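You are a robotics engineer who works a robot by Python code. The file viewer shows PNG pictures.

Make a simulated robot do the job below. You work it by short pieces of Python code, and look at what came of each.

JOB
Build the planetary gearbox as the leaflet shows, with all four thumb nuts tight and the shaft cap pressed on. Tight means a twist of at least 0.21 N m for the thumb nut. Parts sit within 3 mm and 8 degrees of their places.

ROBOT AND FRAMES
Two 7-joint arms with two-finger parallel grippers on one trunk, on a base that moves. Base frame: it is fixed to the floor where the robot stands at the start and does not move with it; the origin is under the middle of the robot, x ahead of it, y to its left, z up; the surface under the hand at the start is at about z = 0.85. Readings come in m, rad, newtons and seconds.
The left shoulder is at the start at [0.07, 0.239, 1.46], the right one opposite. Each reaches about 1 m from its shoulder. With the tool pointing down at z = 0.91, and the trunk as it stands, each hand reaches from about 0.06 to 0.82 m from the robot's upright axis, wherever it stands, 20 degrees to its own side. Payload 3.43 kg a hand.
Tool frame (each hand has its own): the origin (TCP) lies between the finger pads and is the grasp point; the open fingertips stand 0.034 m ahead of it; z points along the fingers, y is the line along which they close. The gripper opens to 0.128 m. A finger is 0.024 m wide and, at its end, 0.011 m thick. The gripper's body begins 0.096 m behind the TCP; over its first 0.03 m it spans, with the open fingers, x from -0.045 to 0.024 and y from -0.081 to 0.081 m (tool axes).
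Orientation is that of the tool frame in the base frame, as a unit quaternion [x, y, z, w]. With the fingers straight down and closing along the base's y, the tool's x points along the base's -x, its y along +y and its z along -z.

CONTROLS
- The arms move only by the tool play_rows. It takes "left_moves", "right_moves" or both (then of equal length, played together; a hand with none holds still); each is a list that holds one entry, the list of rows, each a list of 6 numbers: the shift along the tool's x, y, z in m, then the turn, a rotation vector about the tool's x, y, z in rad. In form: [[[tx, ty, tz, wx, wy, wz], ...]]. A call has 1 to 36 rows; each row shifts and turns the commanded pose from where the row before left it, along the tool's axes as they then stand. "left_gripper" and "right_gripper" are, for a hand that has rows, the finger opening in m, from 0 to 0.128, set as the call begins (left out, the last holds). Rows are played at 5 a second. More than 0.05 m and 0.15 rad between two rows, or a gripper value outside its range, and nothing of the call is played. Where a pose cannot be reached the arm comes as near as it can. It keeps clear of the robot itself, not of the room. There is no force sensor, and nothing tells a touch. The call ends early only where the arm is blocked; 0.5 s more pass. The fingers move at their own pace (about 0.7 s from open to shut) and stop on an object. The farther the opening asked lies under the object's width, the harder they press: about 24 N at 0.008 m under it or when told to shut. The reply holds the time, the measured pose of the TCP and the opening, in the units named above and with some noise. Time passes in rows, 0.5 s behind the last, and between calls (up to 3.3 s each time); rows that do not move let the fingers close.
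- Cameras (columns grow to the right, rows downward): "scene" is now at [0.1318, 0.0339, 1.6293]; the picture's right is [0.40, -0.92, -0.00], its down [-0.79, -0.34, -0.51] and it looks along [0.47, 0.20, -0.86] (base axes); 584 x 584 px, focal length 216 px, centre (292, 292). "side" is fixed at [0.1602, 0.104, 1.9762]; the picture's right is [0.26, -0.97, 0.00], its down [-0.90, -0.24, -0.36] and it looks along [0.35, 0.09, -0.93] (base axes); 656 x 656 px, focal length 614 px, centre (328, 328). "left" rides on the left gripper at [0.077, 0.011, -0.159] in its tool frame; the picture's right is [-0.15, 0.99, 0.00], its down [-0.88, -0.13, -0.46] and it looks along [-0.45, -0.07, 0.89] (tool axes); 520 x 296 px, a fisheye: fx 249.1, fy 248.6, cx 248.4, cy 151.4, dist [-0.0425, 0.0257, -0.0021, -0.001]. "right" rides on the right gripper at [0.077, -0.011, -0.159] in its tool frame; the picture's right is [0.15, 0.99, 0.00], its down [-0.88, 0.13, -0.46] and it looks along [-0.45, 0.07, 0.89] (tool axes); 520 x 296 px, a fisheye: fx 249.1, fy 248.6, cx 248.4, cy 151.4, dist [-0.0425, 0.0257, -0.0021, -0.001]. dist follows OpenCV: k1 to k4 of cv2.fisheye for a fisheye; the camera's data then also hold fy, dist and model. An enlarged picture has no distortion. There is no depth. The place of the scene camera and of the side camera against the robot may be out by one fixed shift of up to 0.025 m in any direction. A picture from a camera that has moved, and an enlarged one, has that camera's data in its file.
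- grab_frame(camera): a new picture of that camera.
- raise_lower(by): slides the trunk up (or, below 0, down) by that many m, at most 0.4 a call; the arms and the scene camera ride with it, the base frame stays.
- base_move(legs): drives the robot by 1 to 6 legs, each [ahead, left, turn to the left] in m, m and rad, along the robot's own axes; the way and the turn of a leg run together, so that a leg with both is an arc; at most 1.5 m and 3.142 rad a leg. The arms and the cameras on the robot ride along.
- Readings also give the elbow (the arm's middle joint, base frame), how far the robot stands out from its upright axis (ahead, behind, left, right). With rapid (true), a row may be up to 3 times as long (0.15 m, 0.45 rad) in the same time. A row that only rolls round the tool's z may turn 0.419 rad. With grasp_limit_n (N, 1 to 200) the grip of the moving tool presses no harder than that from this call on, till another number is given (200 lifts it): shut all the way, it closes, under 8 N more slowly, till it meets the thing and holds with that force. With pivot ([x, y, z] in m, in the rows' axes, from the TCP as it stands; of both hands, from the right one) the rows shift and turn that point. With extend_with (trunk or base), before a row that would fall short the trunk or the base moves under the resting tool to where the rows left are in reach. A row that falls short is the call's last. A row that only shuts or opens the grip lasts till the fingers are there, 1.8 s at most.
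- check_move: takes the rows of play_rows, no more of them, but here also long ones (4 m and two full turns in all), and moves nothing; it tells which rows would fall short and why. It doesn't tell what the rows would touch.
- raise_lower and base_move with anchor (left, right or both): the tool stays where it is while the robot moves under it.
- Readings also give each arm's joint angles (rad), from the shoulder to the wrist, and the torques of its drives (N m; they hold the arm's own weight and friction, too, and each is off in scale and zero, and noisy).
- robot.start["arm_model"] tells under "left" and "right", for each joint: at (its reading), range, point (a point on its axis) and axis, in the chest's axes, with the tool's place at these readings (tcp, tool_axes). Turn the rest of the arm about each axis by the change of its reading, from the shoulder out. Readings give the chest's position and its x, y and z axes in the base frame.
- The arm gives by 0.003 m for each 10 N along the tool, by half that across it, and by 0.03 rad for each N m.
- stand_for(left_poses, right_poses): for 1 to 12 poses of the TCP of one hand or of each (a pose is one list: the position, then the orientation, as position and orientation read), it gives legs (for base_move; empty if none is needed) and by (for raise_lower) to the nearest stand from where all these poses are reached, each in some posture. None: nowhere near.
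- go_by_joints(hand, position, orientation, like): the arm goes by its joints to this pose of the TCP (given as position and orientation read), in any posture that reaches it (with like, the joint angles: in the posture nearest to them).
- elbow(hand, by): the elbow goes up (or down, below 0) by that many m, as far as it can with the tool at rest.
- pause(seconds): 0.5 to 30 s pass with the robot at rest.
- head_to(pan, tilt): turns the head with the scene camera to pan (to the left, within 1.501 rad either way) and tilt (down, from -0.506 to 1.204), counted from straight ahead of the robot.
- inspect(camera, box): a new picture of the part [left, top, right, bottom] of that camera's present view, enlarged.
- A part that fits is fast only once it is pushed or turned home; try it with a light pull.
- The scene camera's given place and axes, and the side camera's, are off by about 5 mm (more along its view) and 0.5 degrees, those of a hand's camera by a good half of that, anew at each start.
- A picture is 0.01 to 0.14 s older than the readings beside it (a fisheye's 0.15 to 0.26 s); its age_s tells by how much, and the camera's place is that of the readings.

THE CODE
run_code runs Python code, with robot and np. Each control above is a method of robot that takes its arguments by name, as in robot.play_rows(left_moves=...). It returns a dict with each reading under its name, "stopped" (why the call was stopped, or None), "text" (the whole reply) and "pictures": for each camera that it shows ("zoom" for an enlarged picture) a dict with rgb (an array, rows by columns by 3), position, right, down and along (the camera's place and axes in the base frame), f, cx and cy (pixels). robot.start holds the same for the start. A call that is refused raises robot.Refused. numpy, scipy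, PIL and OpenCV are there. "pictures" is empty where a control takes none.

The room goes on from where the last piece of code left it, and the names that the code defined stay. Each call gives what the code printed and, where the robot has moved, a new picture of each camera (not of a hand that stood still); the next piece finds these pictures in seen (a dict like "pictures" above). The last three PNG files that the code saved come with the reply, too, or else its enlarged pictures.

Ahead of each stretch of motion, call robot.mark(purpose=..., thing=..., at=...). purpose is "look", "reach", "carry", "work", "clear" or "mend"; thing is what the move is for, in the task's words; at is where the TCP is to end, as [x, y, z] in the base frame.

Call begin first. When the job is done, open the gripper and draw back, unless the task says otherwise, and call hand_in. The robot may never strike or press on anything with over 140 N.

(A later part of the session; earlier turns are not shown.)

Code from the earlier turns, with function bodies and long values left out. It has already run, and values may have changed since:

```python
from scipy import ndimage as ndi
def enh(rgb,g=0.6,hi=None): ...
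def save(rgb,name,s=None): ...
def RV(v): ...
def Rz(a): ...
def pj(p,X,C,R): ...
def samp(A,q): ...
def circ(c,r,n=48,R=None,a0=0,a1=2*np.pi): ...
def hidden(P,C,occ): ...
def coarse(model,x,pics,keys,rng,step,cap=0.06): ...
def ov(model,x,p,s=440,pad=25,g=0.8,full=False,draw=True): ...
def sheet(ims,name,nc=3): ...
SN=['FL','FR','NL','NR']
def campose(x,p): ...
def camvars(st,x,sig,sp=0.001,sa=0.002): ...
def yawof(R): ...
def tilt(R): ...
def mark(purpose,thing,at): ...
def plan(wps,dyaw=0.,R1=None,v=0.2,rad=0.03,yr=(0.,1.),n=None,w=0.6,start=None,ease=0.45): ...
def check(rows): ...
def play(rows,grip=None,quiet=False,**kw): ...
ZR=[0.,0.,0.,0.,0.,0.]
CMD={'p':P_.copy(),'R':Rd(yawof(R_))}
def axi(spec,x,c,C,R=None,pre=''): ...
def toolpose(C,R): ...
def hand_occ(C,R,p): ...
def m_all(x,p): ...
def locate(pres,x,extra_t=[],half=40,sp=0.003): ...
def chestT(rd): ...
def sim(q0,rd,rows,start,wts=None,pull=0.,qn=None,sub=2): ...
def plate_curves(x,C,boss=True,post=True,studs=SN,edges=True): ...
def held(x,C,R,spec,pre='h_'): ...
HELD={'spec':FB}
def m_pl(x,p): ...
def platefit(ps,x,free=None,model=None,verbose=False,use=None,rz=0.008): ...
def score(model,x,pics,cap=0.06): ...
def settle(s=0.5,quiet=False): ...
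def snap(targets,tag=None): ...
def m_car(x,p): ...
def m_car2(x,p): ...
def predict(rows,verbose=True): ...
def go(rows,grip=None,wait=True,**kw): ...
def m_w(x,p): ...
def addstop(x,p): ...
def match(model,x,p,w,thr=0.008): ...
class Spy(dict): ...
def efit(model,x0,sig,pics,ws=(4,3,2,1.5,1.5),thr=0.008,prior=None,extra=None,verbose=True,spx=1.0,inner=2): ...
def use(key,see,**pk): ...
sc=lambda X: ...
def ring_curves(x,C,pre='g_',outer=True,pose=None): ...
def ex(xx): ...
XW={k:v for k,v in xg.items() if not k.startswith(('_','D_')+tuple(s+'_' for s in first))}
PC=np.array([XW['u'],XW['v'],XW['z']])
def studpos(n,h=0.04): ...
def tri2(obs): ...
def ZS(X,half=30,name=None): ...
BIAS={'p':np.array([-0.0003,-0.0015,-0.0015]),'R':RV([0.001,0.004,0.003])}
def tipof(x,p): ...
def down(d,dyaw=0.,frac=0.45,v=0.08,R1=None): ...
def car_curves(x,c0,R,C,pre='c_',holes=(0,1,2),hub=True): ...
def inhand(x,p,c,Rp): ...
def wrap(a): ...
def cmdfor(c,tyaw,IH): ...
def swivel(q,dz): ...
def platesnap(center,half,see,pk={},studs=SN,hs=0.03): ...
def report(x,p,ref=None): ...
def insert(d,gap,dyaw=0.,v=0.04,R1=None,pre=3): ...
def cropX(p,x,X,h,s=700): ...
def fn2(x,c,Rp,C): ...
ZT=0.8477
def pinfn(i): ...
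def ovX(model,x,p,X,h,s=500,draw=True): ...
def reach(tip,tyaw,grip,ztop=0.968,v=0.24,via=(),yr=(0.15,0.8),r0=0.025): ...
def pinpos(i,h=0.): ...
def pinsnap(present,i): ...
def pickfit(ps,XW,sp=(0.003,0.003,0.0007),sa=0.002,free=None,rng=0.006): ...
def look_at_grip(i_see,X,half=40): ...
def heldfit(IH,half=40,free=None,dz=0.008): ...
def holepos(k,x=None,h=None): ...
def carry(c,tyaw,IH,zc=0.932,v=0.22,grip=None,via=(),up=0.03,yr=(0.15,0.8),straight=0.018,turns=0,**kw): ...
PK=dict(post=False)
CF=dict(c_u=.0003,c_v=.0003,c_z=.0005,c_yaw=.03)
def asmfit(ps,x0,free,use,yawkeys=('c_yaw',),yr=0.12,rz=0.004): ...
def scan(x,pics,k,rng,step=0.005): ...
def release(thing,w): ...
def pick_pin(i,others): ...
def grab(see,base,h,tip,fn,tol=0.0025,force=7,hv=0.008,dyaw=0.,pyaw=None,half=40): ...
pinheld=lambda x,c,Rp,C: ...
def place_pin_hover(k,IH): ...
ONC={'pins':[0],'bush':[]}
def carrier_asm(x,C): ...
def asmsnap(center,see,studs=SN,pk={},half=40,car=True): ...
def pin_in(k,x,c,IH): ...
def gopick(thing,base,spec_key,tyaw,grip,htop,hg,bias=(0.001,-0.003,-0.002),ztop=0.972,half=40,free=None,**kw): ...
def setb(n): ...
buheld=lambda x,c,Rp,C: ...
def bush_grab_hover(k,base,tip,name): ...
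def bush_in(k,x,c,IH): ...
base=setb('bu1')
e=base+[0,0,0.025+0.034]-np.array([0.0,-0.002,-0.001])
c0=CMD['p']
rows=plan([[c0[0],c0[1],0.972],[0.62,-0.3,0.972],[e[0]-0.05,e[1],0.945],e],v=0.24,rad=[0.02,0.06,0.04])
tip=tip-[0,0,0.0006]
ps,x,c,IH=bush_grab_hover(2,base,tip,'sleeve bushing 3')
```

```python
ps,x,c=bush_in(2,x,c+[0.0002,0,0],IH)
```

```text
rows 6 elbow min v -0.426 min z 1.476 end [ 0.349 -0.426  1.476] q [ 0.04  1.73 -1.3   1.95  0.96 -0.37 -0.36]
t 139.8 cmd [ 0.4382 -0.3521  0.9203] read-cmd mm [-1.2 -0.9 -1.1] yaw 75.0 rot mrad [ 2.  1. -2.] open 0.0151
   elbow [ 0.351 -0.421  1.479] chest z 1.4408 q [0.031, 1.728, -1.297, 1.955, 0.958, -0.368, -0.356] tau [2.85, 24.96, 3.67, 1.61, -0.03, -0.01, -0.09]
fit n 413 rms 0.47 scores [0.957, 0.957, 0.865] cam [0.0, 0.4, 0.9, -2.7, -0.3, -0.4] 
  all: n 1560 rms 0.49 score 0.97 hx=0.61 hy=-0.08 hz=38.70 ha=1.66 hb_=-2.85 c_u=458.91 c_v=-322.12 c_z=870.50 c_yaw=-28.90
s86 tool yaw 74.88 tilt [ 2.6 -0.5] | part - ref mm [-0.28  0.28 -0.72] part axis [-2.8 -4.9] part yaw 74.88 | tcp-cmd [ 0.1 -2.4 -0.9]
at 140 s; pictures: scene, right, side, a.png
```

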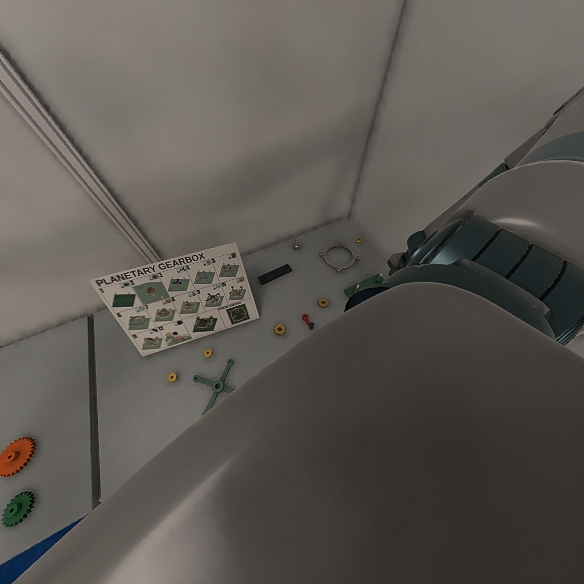

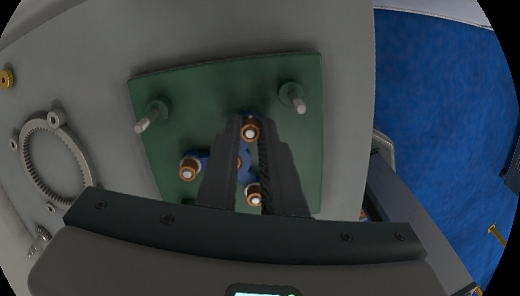

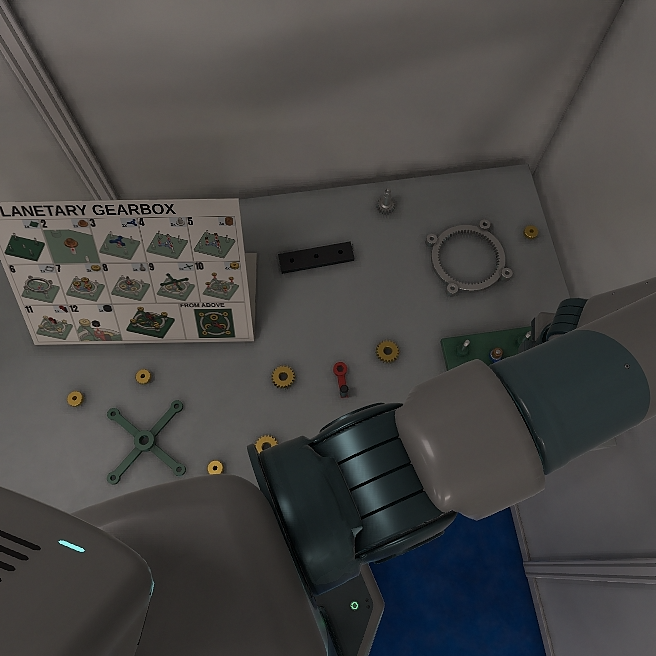

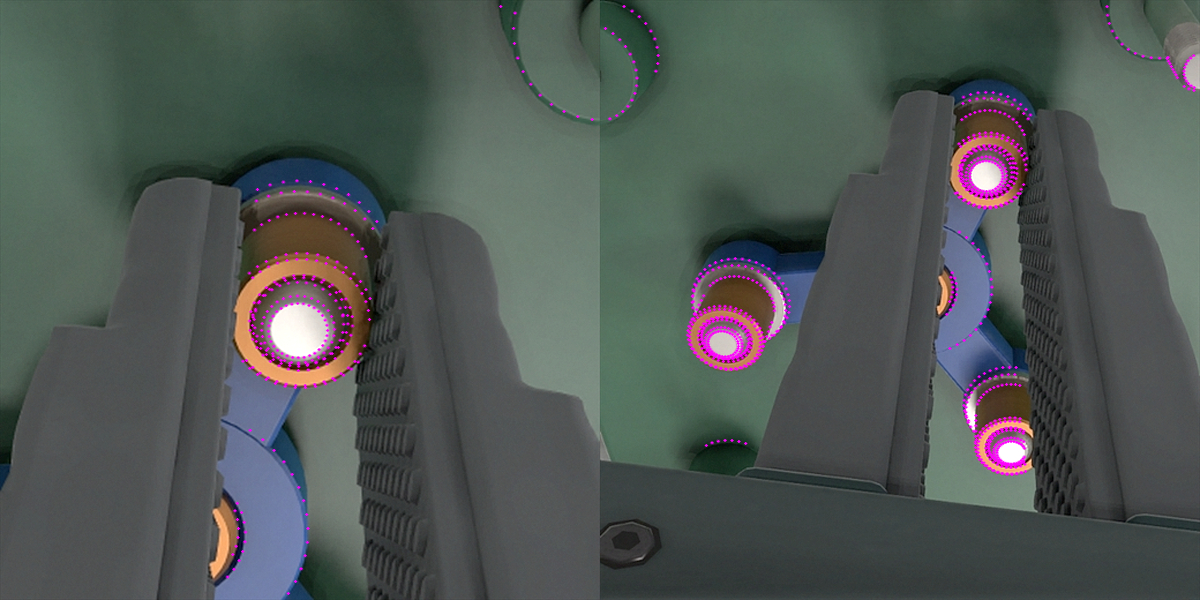

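```python
XW['c_yaw']=x['c_yaw']; ONC['bush']=[0,1,2]; XW['c_z']=PC[2]+0.0047; XW['c_u'],XW['c_v']=PC[0]-0.0002,PC[1]
XW.update(g_z=ZT,g_he=0.018,g_hr=0.012)
def ring_curves(x,C,pre='g_',outer=True,pose=None):
    if pose is None: R=RV([x.get(pre+'ta',0),x.get(pre+'tb',0),0])@Rz(x[pre+'yaw']); c0=np.array([x[pre+'u'],x[pre+'v'],x[pre+'z']])
    else: c0,R=pose
    cs=[];occ=[]
    for k in range(4):
        a=np.pi/4+k*np.pi/2; c=c0+R@(x['Rs']*np.array([np.cos(a),np.sin(a),0]))
        a_,b_=axi([('c','re','he'),('c','rh','he',32),('o','re',0,'he')],x,c,C,R,pre); cs+=a_;occ+=b_
        if outer: cs.append(circ(c0+R@[0,0,x[pre+'hr']],x[pre+'ro'],26,R,a+0.19,a+np.pi/2-0.19))
    return cs,occ
XW.update(g_re=0.0105,g_rh=0.0047,g_ro=0.0735)
release('sleeve bushing 3',0.03)
RC=np.array([XW['g_u'],XW['g_v'],ZT]); tyaw=XW['g_yaw']+np.radians(58.3)
mark('reach','ring gear',RC+[0,0,0.0352])
BIAS['p']=np.array([0.0,-0.002,-0.002]); BIAS['R']=RV([0.001,0.002,-0.002])
r=reach(RC+[0,0,0.028],tyaw,0.08,ztop=0.972,r0=0.02)
def earpos(k,c0=None,yaw=None,h=0.018):
    c0=RC if c0 is None else c0; a=(XW['g_yaw'] if yaw is None else yaw)+np.pi/4+k*np.pi/2; return c0+[0.082*np.cos(a),0.082*np.sin(a),h]
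ps=snap([(earpos(k),42) for k in range(4)]+[(RC+[0,0,.012],105)])
for p in ps: p['see']=['g_']
x=pickfit(ps,XW,sp=(.003,.003,.002),sa=0.004,free=dict(g_re=.0003,g_rh=.0003,g_ro=.0003,g_hr=.0005)); tip,Rt_=tipof(x,ps[0]); print('tip - ring',(tip-RC)*1e3,np.degrees(yawof(Rt_)-XW['g_yaw']),tilt(Rt_))
sheet([ov(m_w,x,p,520,full=True) for p in ps],'a.png')
```

```text
rows 10 elbow min v -0.425 min z 1.290 end [ 0.407 -0.376  1.29 ] q [ 0.32  1.22 -0.7   1.34  1.31 -1.16 -0.9 ]
t 143.4 cmd [ 0.7146 -0.3222  0.9117] read-cmd mm [-0.7 -2.4 -1.1] yaw 67.1 rot mrad [ 3. -1.  4.] open 0.0798
   elbow [ 0.409 -0.374  1.296] chest z 1.4389 q [0.339, 1.239, -0.745, 1.358, 1.321, -1.138, -0.897] tau [11.3, 24.6, 9.48, 2.06, -0.02, 0.0, -0.07]
fit n 610 rms 0.38 score 0.99 cam [0.0, 0.9, 0.4, -2.4, -0.9, 5.3] g_re=10.94 g_rh=4.37 g_ro=74.01 g_hr=12.18
tip - ring [-0.2648  0.5808 28.2604] 58.48954551446348 [-0.0014  0.0011]
at 143 s; pictures: scene, right, side, a.png
```

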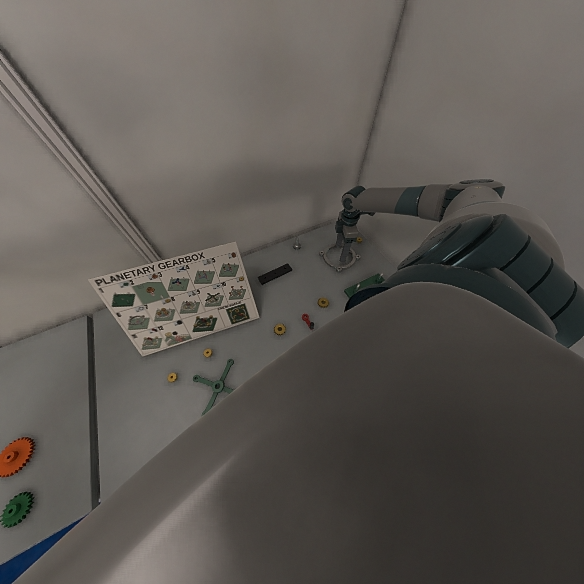

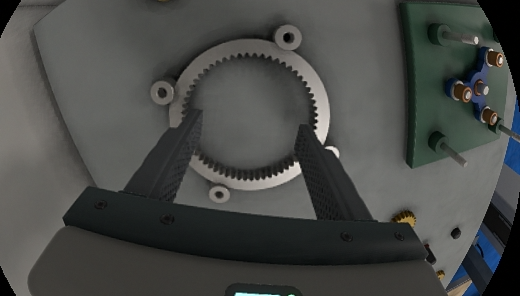

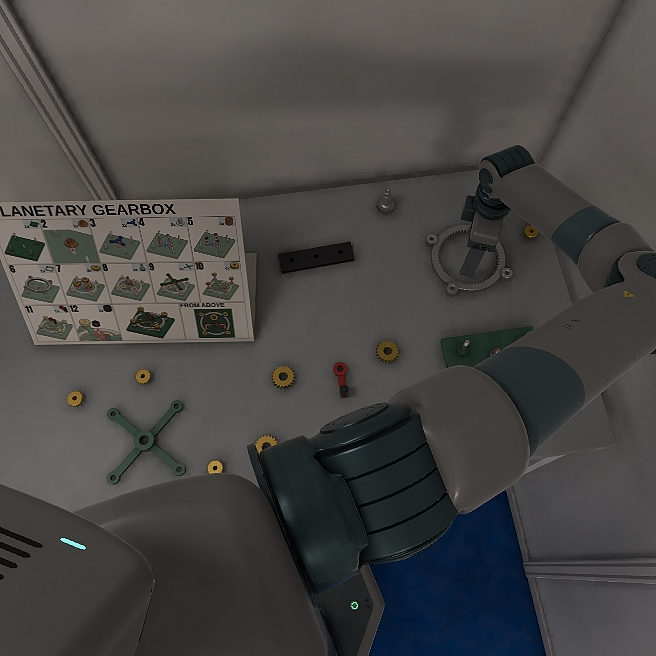

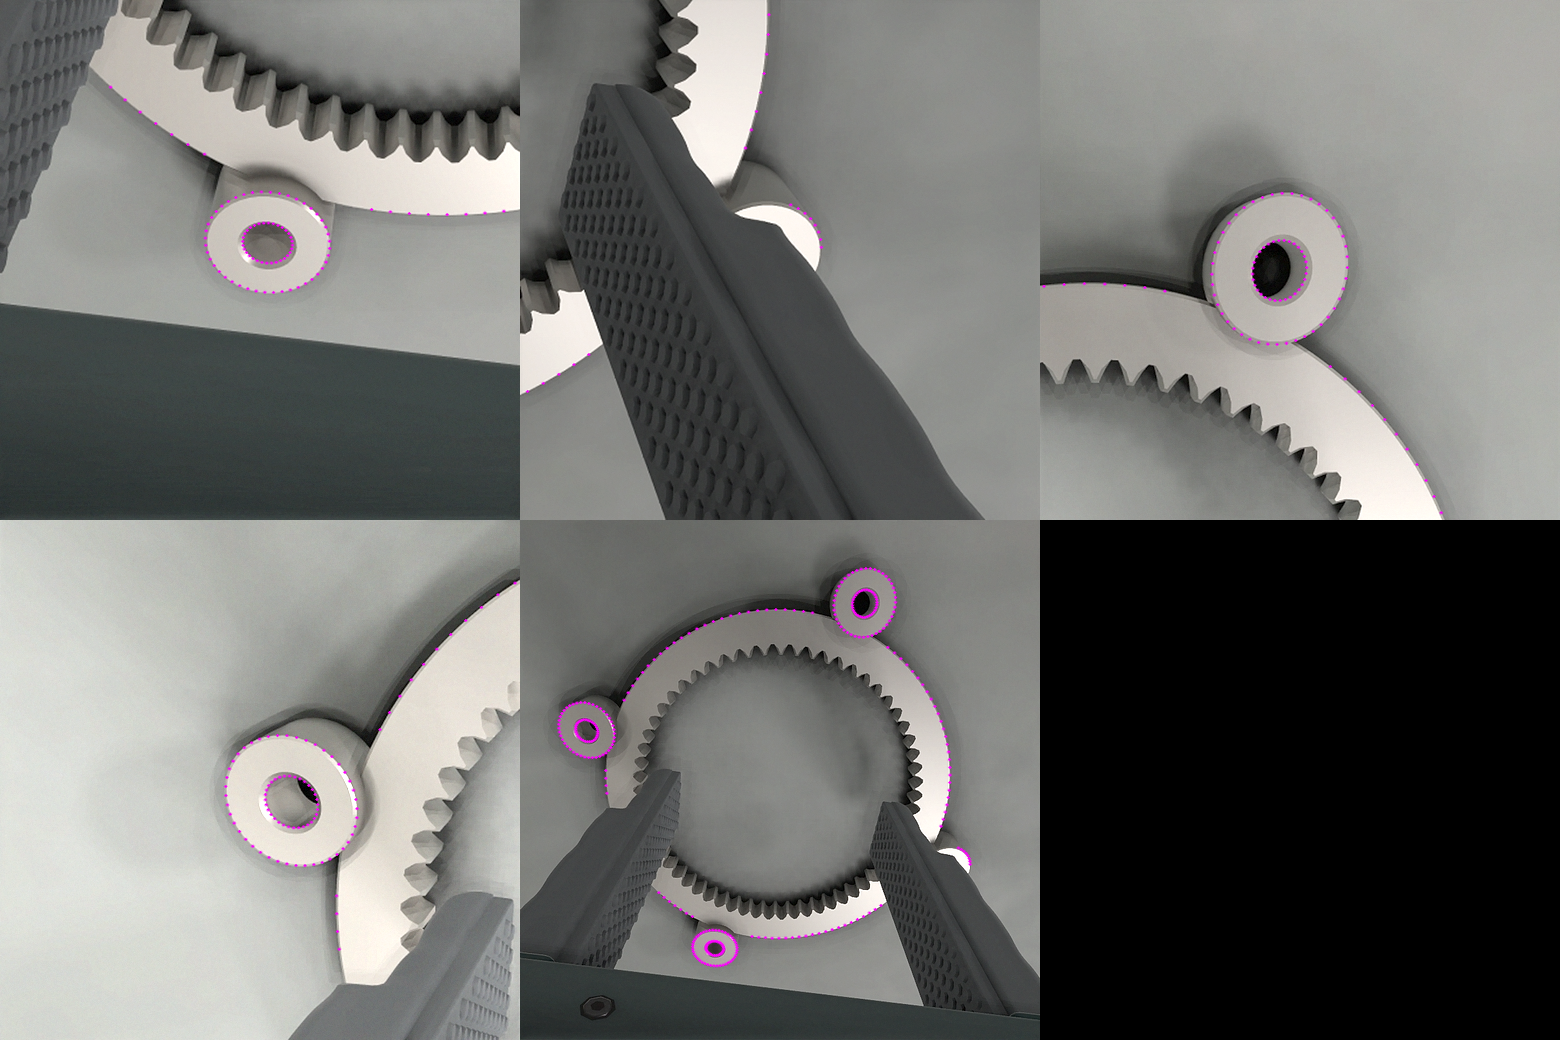

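```python
def ring_curves(x,C,pre='g_',outer=True,pose=None):
    if pose is None: R=RV([x.get(pre+'ta',0),x.get(pre+'tb',0),0])@Rz(x[pre+'yaw']); c0=np.array([x[pre+'u'],x[pre+'v'],x[pre+'z']])
    else: c0,R=pose
    cs=[];occ=[]
    for k in range(4):
        a=np.pi/4+k*np.pi/2; c=c0+R@(x['Rs']*np.array([np.cos(a),np.sin(a),0]))
        a_,b_=axi([('c','re','he'),('c','re2',('he',-0.0005)),('c','rh',('he',-0.0008),32),('c','rh2','he',32),('o','re',0,('he',-0.001))],x,c,C,R,pre); cs+=a_;occ+=b_
        if outer:
            cs.append(circ(c0+R@[0,0,x[pre+'hr']-0.0005],x[pre+'ro'],26,R,a+0.19,a+np.pi/2-0.19)); cs.append(circ(c0+R@[0,0,x[pre+'hr']],x[pre+'ro']-0.0005,26,R,a+0.19,a+np.pi/2-0.19))
    return cs,occ
XW.update(g_re=0.0105,g_re2=0.011,g_rh=0.0043,g_rh2=0.0051,g_ro=0.074)
x=pickfit(ps,XW,sp=(.003,.003,.002),sa=0.004,free=dict(g_re=.0002,g_re2=.0002,g_rh=.0002,g_rh2=.0002,g_ro=.0003,g_hr=.0005)); tip,Rt_=tipof(x,ps[0]); print('tip - ring',(tip-RC)*1e3,np.degrees(yawof(Rt_)-XW['g_yaw']),tilt(Rt_))
XW.update({k:x[k] for k in('g_re','g_re2','g_rh','g_rh2','g_ro','g_hr')})
def polar(p,x,c,R,z,rs,na=1440,occ=()):
    C,Rc=campose(x,p); a=np.arange(na)/na*2*np.pi
    P=np.asarray(c)+np.stack([np.outer(rs,np.cos(a)),np.outer(rs,np.sin(a)),np.full((len(rs),na),z)],-1)@R.T
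    q=pj(p,P,C,Rc); im=samp(p['rgb'].astype(np.float32),q); h,w=p['rgb'].shape[:2]
    ok=(q[...,0]>1)&(q[...,0]<w-1)&(q[...,1]>1)&(q[...,1]<h-1)&~hidden(P.reshape(-1,3),C,hand_occ(C,Rc,p)+list(occ)).reshape(P.shape[:2])
    return im,ok,a
rs=np.linspace(0.055,0.066,56)
im,ok,a=polar(ps[4],x,RC,Rz(XW['g_yaw']),0.012,rs)
g=im[int((0.0605-0.055)/0.0002)].mean(1); m=ok[27]; g=(g-ndi.uniform_filter1d(g,48,mode='wrap'))*m
print([(n,int(abs((g*np.exp(-1j*n*a)).sum()))) for n in range(57,64)])
strips=[]
for p in ps:
    im,ok,a=polar(p,x,RC,Rz(XW['g_yaw']),0.012,rs); g=im[29].mean(1); m=ndi.minimum_filter1d(ok[29].astype(float),48,mode='wrap'); g=(g-ndi.uniform_filter1d(g,24,mode='wrap'))*m
    F=(g*np.exp(-1j*60*a)).sum(); print('tooth centre at deg',round(np.degrees(-np.angle(F)/60)%6,2),int(m.sum()))
    strips.append((im*ok[...,None]).astype(np.uint8))
save(enh(np.vstack(strips),0.9),'a.png')
```

```text
fit n 1160 rms 0.40 score 0.97 cam [-0.2, 0.8, -0.4, -1.7, -2.0, 5.1] g_re=10.51 g_re2=10.95 g_rh=4.37 g_rh2=5.17 g_ro=74.03 g_hr=12.12
tip - ring [-0.2887  0.5767 27.4906] 58.48032771848325 [-0.0008 -0.    ]
[(57, 4703), (58, 3588), (59, 3995), (60, 19613), (61, 5252), (62, 4320), (63, 2724)]
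tooth centre at deg 0.02 239
tooth centre at deg 0.02 20
tooth centre at deg 0.15 202
tooth centre at deg 5.86 135
tooth centre at deg 5.96 1045
at 143 s; pictures: a.png
```

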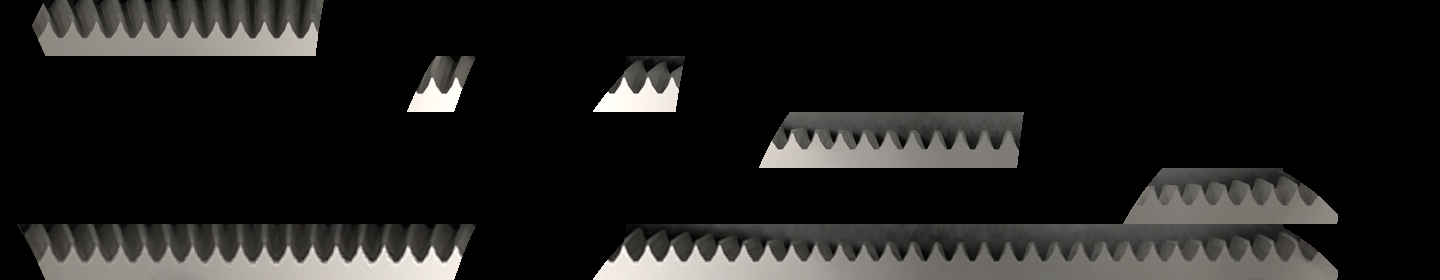

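```python
BIAS['p']=tip+[0,0,0.034]-CMD['p']; BIAS['R']=Rt_@CMD['R'].T
d=RC+[0,0,0.0012]-tip; dy=XW['g_yaw']+np.radians(57)-yawof(Rt_)
r=go(down(d,dy))
ps=snap([(earpos(k),42) for k in (2,3)]+[(RC+[0,0,.012],112)])
for p in ps: p['see']=['g_']
x=pickfit(ps,XW,sp=(.003,.003,.002),sa=0.004); tip,Rt_=tipof(x,ps[0]); print('tip - ring',(tip-RC)*1e3,np.degrees(yawof(Rt_)-XW['g_yaw']),tilt(Rt_))
assert np.linalg.norm((tip-RC)[:2])<0.002
IH=inhand(x,ps[0],RC,Rz(XW['g_yaw'])); BIAS['p']=tip+[0,0,0.034]-CMD['p']
a=ov(m_w,x,ps[2],700,full=True)
r=play([ZR,ZR],grip=0.103,grasp_limit_n=200); r=settle()
HELD['fn']=lambda x,c,Rp,C: ring_curves(x,C,pose=(c,Rp))
def ringheld(IH,free=dict(hx=.002,hy=.002,hz=.002,ha=.02,hb_=.02,hyaw=.03)):
    Rt=BIAS['R']@CMD['R']; c=CMD['p']+BIAS['p']+Rt@[IH['hx'],IH['hy'],IH['hz']]; yw=yawof(Rt)+IH['hyaw']
    ps=snap([(earpos(k,c,yw),42) for k in (1,2,3)]+[(c+[0,0,.012],112)],'h')
    for p in ps: p['see']=['H']
    y=dict(XW,**IH); y0=dict(y); y=scan(y,ps,'hyaw',0.03,0.003); y=coarse(m_w,y,ps,['hx','hy','hz'],[.002,.002,.004],[.0003,.0003,.0005])
    y=efit(m_w,y,free,ps,ws=(5,3,2,1.5),prior=y0); print('score %.2f'%score(m_w,y,ps))
    return {k:y[k] for k in IH},ps,y
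print({k:round(v*1e3,2) for k,v in IH.items()})
IH,ps,y=ringheld(IH)
sheet([a,ov(m_w,y,ps[3],700,full=True)],'a.png')
```

```text
rows 3 elbow min v -0.377 min z 1.277 end [ 0.412 -0.37   1.277] q [ 0.34  1.19 -0.75  1.3   1.3  -1.11 -0.9 ]
t 145.3 cmd [ 0.7149 -0.3228  0.8854] read-cmd mm [-0.5 -0.3 -0.4] yaw 65.6 rot mrad [ 2.  1. -1.] open 0.0798
   elbow [ 0.413 -0.368  1.28 ] chest z 1.4389 q [0.339, 1.19, -0.75, 1.292, 1.304, -1.117, -0.902] tau [11.63, 24.37, 8.98, 2.23, -0.07, -0.09, -0.07]
fit n 810 rms 0.40 score 0.98 cam [0.8, 0.0, 0.8, 0.1, 2.1, -1.9] 
tip - ring [ 0.4928 -0.001   2.0004] 56.89009205119603 [-0.0006  0.0021]
t 150.7 cmd [ 0.7149 -0.3228  0.8854] read-cmd mm [-0.6 -0.3 -0.5] yaw 65.6 rot mrad [ 3.  3. -1.] open 0.0943
   elbow [ 0.415 -0.366  1.276] chest z 1.4389 q [0.34, 1.19, -0.75, 1.29, 1.304, -1.119, -0.902] tau [12.56, 23.85, 9.82, 2.21, -0.08, 0.44, -0.15]
t 151.4 cmd [ 0.7149 -0.3228  0.8854] read-cmd mm [-0.6 -0.3 -0.5] yaw 65.6 rot mrad [ 3.  3. -1.] open 0.0943
   elbow [ 0.415 -0.366  1.276] chest z 1.4389 q [0.34, 1.19, -0.75, 1.29, 1.304, -1.119, -0.902] tau [12.51, 23.93, 9.73, 1.86, -0.11, 0.48, -0.05]
{'hx': np.float64(0.2), 'hy': np.float64(0.45), 'hz': np.float64(36.0), 'ha': np.float64(1.65), 'hb_': np.float64(-1.42), 'hyaw': np.float64(-992.92)}
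n 809 rms 0.40 hx=0.11(0.02) hy=-0.02(0.01) hz=35.93(0.04) ha=3.66(0.98) hb_=-2.55(1.10) hyaw=-993.37(0.21)
score 0.98
at 153 s; pictures: scene, right, side, a.png
```

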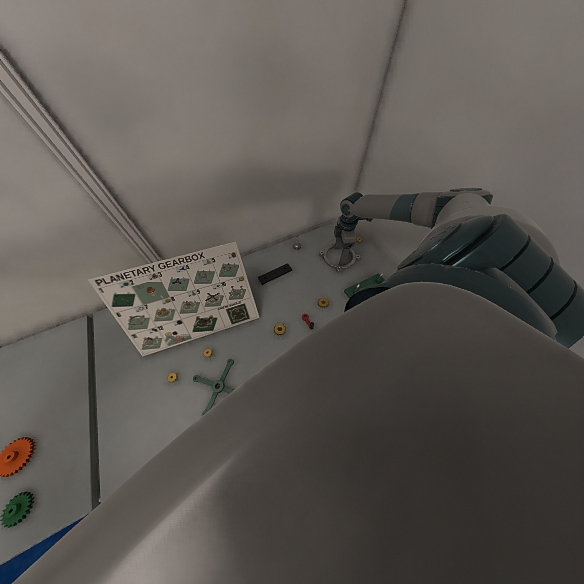

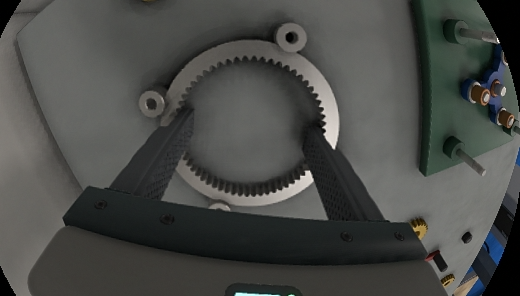

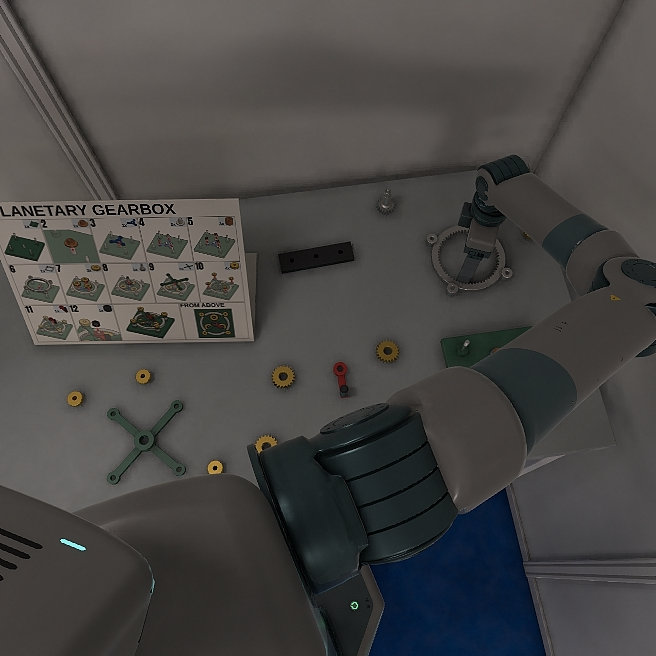

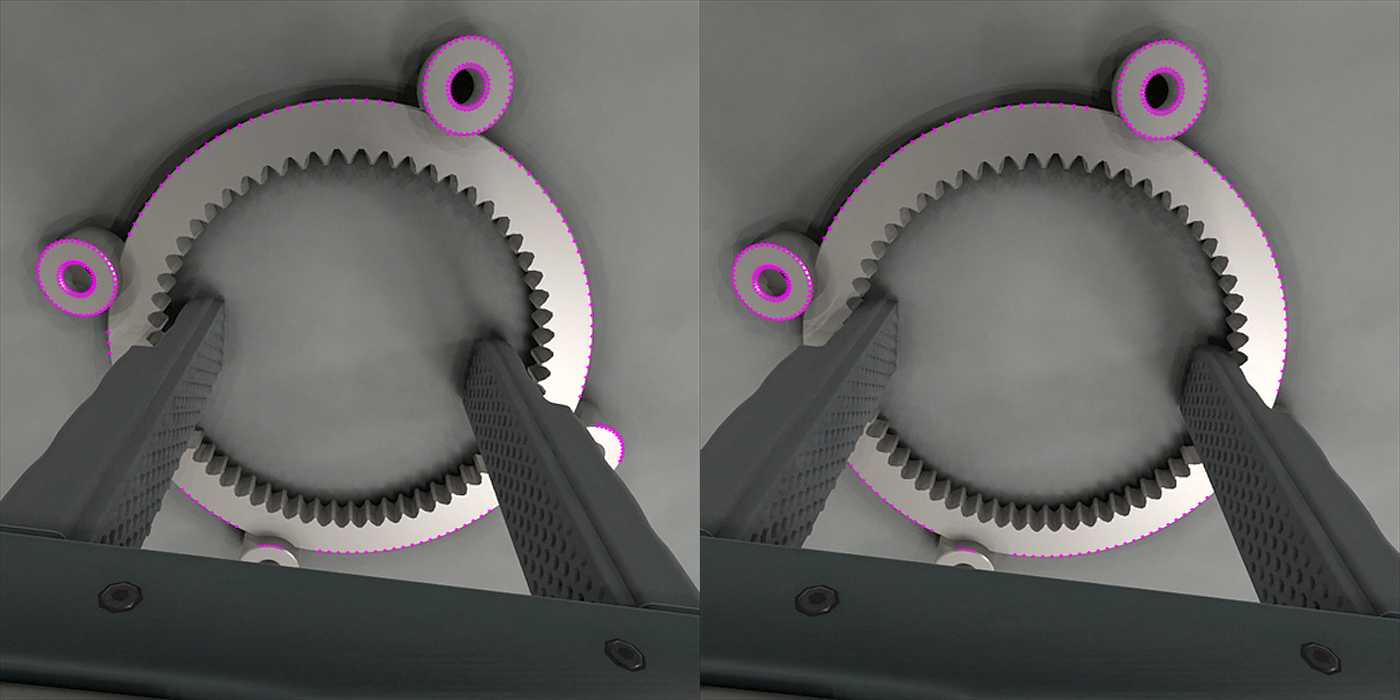

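```python
mark('carry','ring gear',PC+[0,0,0.015+0.036])
r=play(plan([CMD['p']+[0,0,0.02]],n=4))
IH1,ps,y=ringheld(IH)
print(robot.grab_frame(camera='right')['text'])
sheet([ov(m_w,y,ps[3],700,full=True)],'a.png')
```

```text
t 154.3 cmd [ 0.7149 -0.3228  0.9054] read-cmd mm [-1.4 -1.6 -3.5] yaw 65.6 rot mrad [3. 3. 3.] open 0.0943
   elbow [ 0.409 -0.375  1.289] chest z 1.439 q [0.337, 1.223, -0.742, 1.339, 1.316, -1.136, -0.88] tau [13.58, 27.64, 11.91, 2.53, 0.06, -0.09, -0.1]
n 796 rms 0.40 hx=0.12(0.02) hy=-0.07(0.01) hz=35.90(0.04) ha=2.11(0.99) hb_=-1.65(1.12) hyaw=-993.74(0.21)
score 0.96
taken
at 158 s; pictures: scene, right, side, a.png
```

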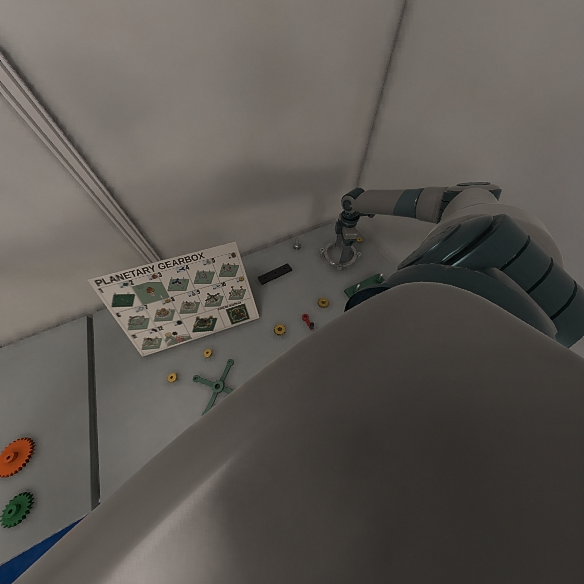

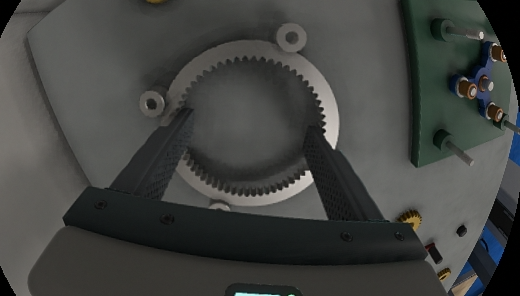

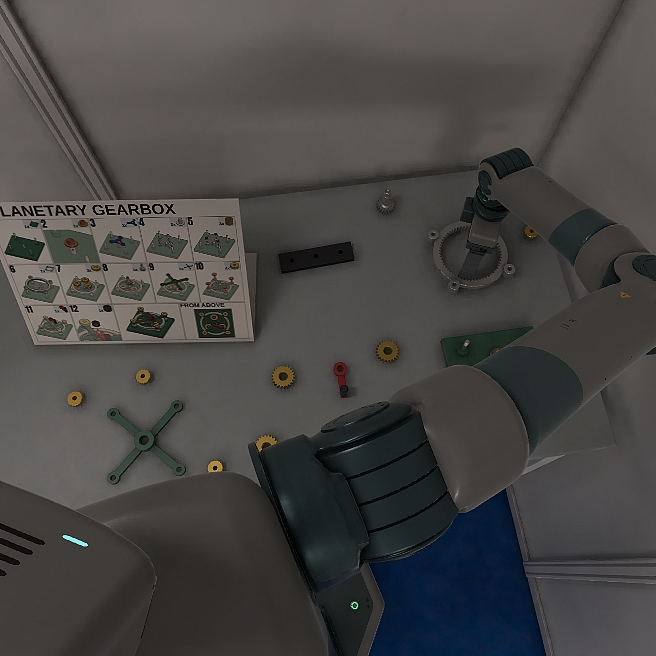

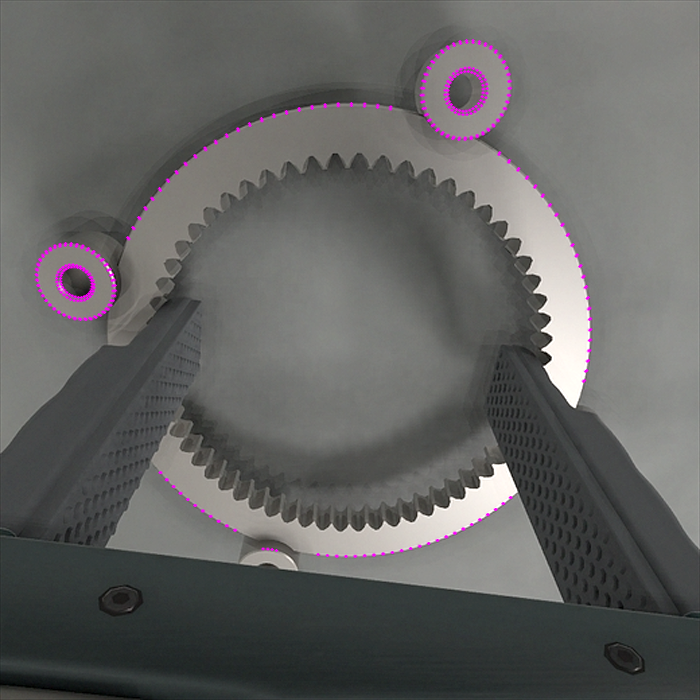

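```python
IH=IH1; BIAS['p']=np.array([0.0,-0.0025,-0.003]); BIAS['R']=RV([0.001,0.0,0.0])
tyaw=XW['yaw']-IH['hyaw']
r=carry(PC+[0,0,0.065],tyaw,IH,zc=0.938,v=0.16,up=0.015,straight=0.01)
def ringsnap(h):
    ps=snap([(PC+[0,0,h+0.012],112),(PC+[0,0,0.02],60)]+[(studpos(n,0.5*(h+0.018+0.03)),46) for n in SN])
    for p in ps: p['see']=['P','A','H']; p['pk']=PK
    return ps
def ringfn(x,c,Rp,C):
    cs,occ=ring_curves(x,C,pose=(c,Rp))
    for a in np.arange(36)*np.pi/18: occ.append(('cyl',c+Rp@[0.0657*np.cos(a),0.0657*np.sin(a),0],0.0075,0,0.0105))
    return cs,occ
HELD['fn']=ringfn
RF=dict(hx=.001,hy=.001,hz=.001,ha=.01,hb_=.01,hyaw=.01)
ps=ringsnap(0.065)
def ringfit(ps,IH):
    # plate and carrier first, with the ring only hiding things
    x=dict(XW,**IH); HELD['fn']=lambda x,c,Rp,C: ([],ringfn(x,c,Rp,C)[1])
    x=platefit(ps[1:],x,None,model=m_w,rz=0.004,use=ps[1:]); HELD['fn']=ringfn
    st=ps[0]['stop']; sig={}; pr=dict(x); camvars(st,pr,sig,0.004,0.005); sig.update(RF); sig.update(CF)
    x=efit(m_w,x,sig,ps,ws=(3,2,1.5),prior=pr,verbose=False); print('  all: n',x['_n'],'rms %.2f'%x['_rms'],'score %.2f'%score(m_w,x,ps),' '.join('%s=%.2f'%(k,x[k]*1e3) for k in list(RF)+list(CF)))
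    c,Rp,t,Rt=report(x,ps[0])
    for k,n in enumerate(['FL','NL','NR','FR']):
        a=np.pi/4+k*np.pi/2; print('   ',n,((c+Rp@[0.082*np.cos(a),0.082*np.sin(a),0]-studpos(n,0.057))*1e3).round(2),end='')
    print(); return x,c,Rp,t,Rt
x,c,Rp,t_,Rt_=ringfit(ps,IH)
sheet([ov(m_w,x,p,520,full=True) for p in ps],'a.png')
```

```text
rows 12 elbow min v -0.424 min z 1.294 end [ 0.354 -0.422  1.511] q [ 0.02  1.81 -1.18  2.09  1.02 -0.47 -0.04]
t 163.4 cmd [ 0.459  -0.3196  0.9691] read-cmd mm [-1.8 -2.8 -2.8] yaw 57.2 rot mrad [ 0. -0.  1.] open 0.0943
   elbow [ 0.355 -0.417  1.514] chest z 1.4389 q [0.012, 1.813, -1.178, 2.094, 1.005, -0.466, -0.023] tau [4.43, 27.68, 5.18, 2.4, -0.1, -0.07, -0.06]
fit n 1741 rms 0.52 scores [0.955, 0.955, 0.955] cam [0.1, -1.3, -0.3, 0.4, 3.6, 3.8] 
  all: n 3997 rms 0.49 score 0.95 hx=0.17 hy=-0.02 hz=36.05 ha=3.58 hb_=0.25 hyaw=-993.32 c_u=458.99 c_v=-321.51 c_z=869.00 c_yaw=-32.14
s96 tool yaw 57.21 tilt [0.3 5.1] | part - ref mm [-0.67 -0.43 63.69] part axis [2.2 1.9] part yaw 0.30 | tcp-cmd [-0.4 -2.9 -4.2]
    FL [-0.75 -0.35  6.45]    NL [-0.75 -0.51  6.71]    NR [-0.59 -0.51  6.93]    FR [-0.59 -0.35  6.67]
at 165 s; pictures: scene, right, side, a.png
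```

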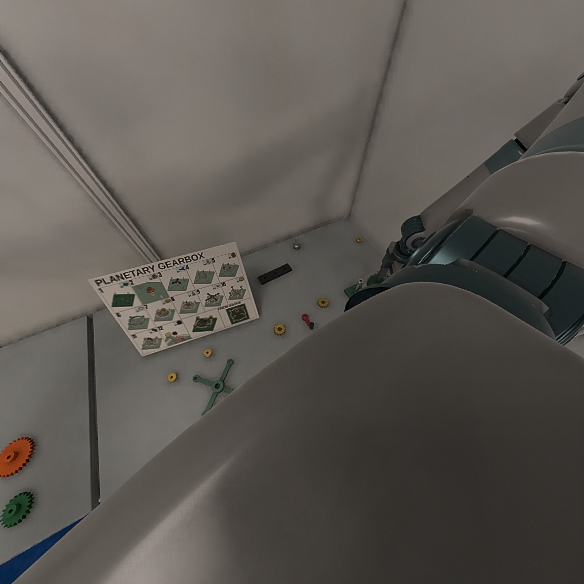

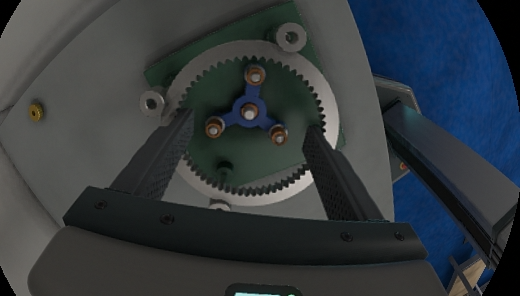

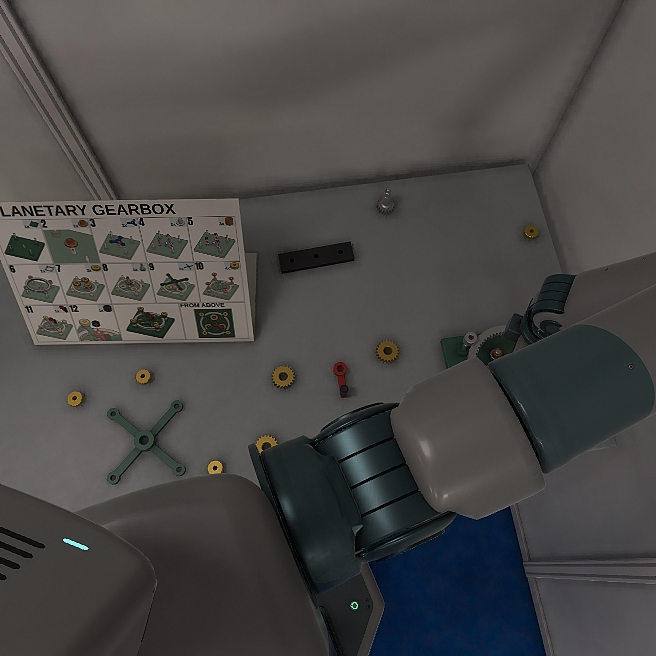

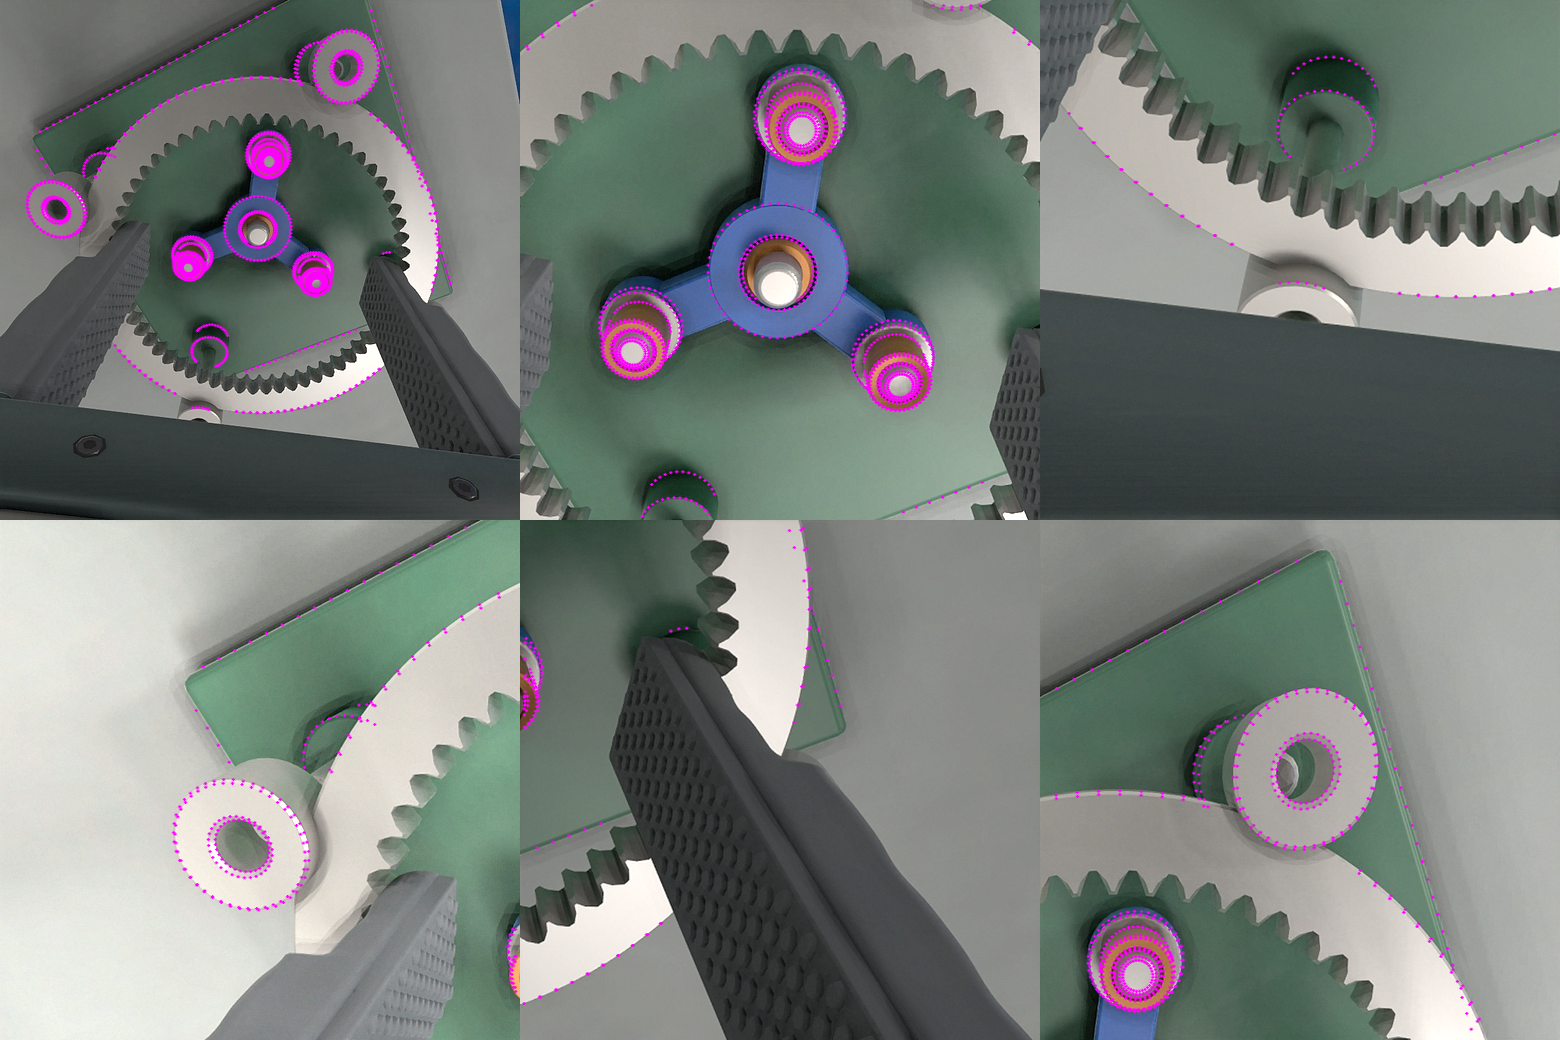

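```python
BIAS['p']=t_-CMD['p']; BIAS['R']=Rt_@CMD['R'].T; IH.update({k:x[k] for k in RF})
d=np.array([0.0005,0.0005,-0.0135])
r=go(insert(d,0.005,v=0.015,pre=2))
ps=ringsnap(0.050); x,c,Rp,t_,Rt_=ringfit(ps,IH)
sheet([ov(m_w,x,ps[i],520,full=True) for i in (0,3,5)],'a.png')
```

```text
rows 5 elbow min v -0.424 min z 1.497 end [ 0.354 -0.424  1.497] q [ 0.01  1.78 -1.18  2.07  0.98 -0.47 -0.01]
t 169.4 cmd [ 0.4595 -0.3191  0.9556] read-cmd mm [-0.9 -2.8 -3.7] yaw 57.2 rot mrad [ 0. -0.  1.] open 0.0943
   elbow [ 0.357 -0.421  1.498] chest z 1.4389 q [0.01, 1.778, -1.18, 2.07, 0.983, -0.473, -0.012] tau [4.88, 27.48, 5.65, 2.1, 0.03, -0.09, -0.11]
fit n 1697 rms 0.54 scores [0.961, 0.96, 0.96] cam [0.1, -1.7, -0.5, 5.9, 0.0, 3.7] 
  all: n 3913 rms 0.49 score 0.96 hx=0.20 hy=-0.05 hz=36.05 ha=2.87 hb_=0.33 hyaw=-993.12 c_u=459.27 c_v=-321.62 c_z=869.36 c_yaw=-34.98
s98 tool yaw 57.17 tilt [-0.3 10.2] | part - ref mm [ 0.16  0.2  50.07] part axis [8.  2.1] part yaw 0.26 | tcp-cmd [ 0.1 -2.7 -4.3]
    FL [ 0.11  0.25 -7.52]    NL [ 0.12  0.16 -6.59]    NR [ 0.21  0.16 -6.35]    FR [ 0.2   0.25 -7.28]
at 171 s; pictures: scene, right, side, a.png
```

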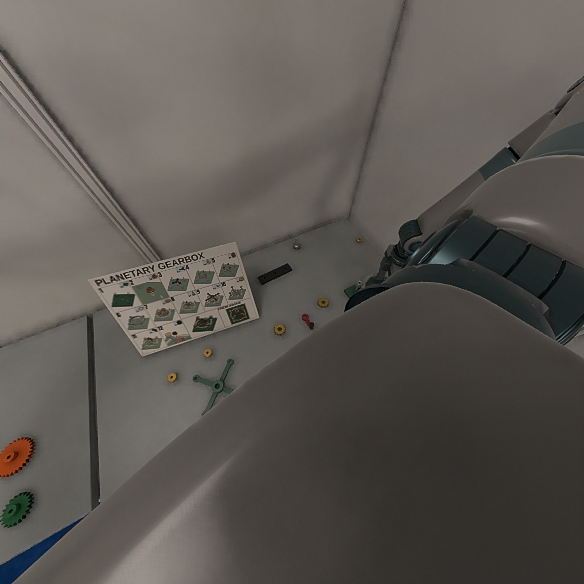

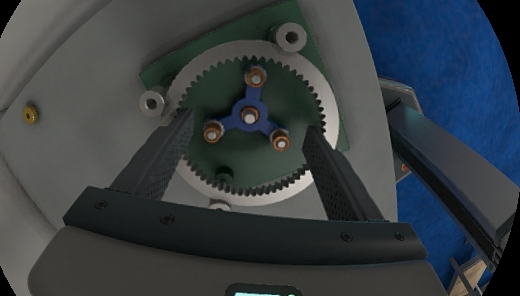

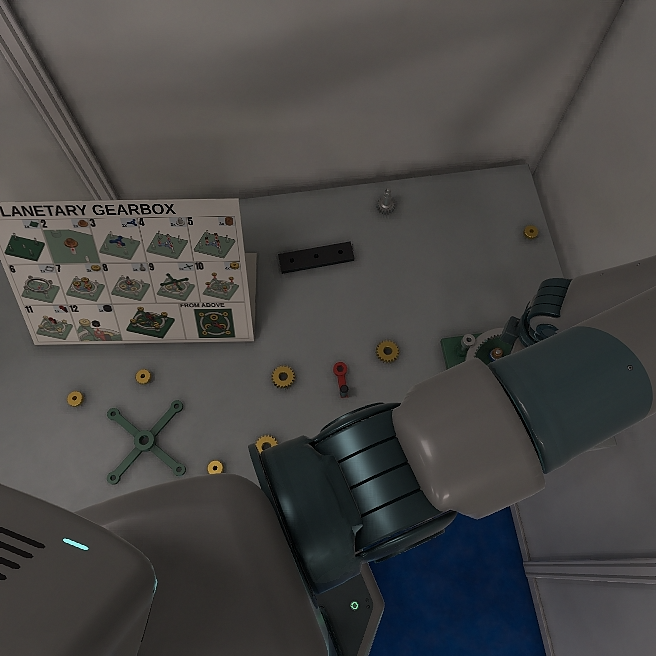

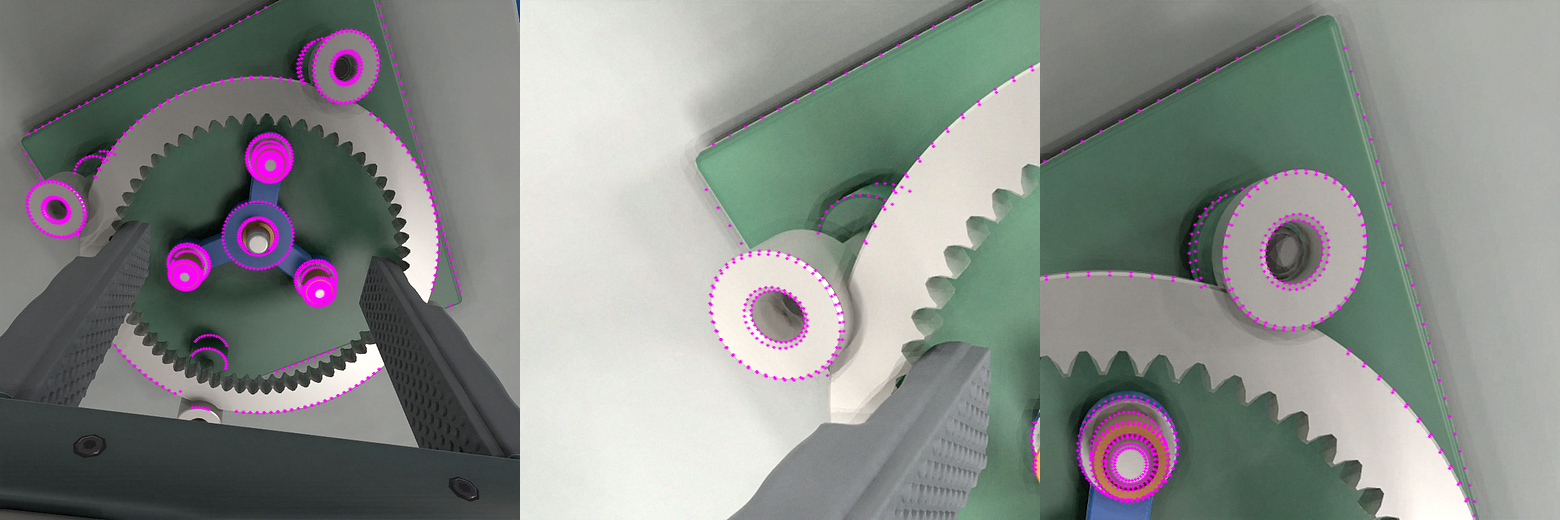

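```python
BIAS['p']=t_-CMD['p']
r=go(plan([CMD['p']+[0,0,-0.0372]],v=0.035,ease=0.3))
ps=ringsnap(0.015); x,c,Rp,t_,Rt_=ringfit(ps,IH)
sheet([ov(m_w,x,ps[i],520,full=True) for i in (0,3,5)],'a.png')
```

```text
rows 7 elbow min v -0.427 min z 1.459 end [ 0.355 -0.427  1.459] q [ 0.01  1.69 -1.19  2.    0.94 -0.48  0.  ]
t 175.6 cmd [ 0.4595 -0.3191  0.9184] read-cmd mm [-2.1 -2.7  0.7] yaw 57.2 rot mrad [ 2.  7. -1.] open 0.0943
   elbow [ 0.357 -0.425  1.46 ] chest z 1.4389 q [0.0, 1.695, -1.18, 2.0, 0.956, -0.482, -0.012] tau [4.0, 25.46, 4.17, 2.47, -0.15, 0.32, -0.02]
fit n 1562 rms 0.52 scores [0.933, 0.933, 0.932] cam [0.2, -0.6, 2.6, 2.6, 4.6, 5.1] 
  all: n 3740 rms 0.51 score 0.94 hx=0.19 hy=-0.11 hz=35.97 ha=3.23 hb_=-1.70 hyaw=-993.66 c_u=459.06 c_v=-321.87 c_z=869.95 c_yaw=-31.81
s100 tool yaw 57.29 tilt [ 4.9 10.7] | part - ref mm [-0.39  0.54 15.61] part axis [ 7.1 -4.6] part yaw 0.36 | tcp-cmd [-0.5 -2.5 -1.6]
    FL [ -0.53   0.68 -41.54]    NL [ -0.52   0.4  -40.72]    NR [ -0.24   0.4  -41.25]    FR [ -0.25   0.68 -42.07]
at 177 s; pictures: scene, right, side, a.png
```

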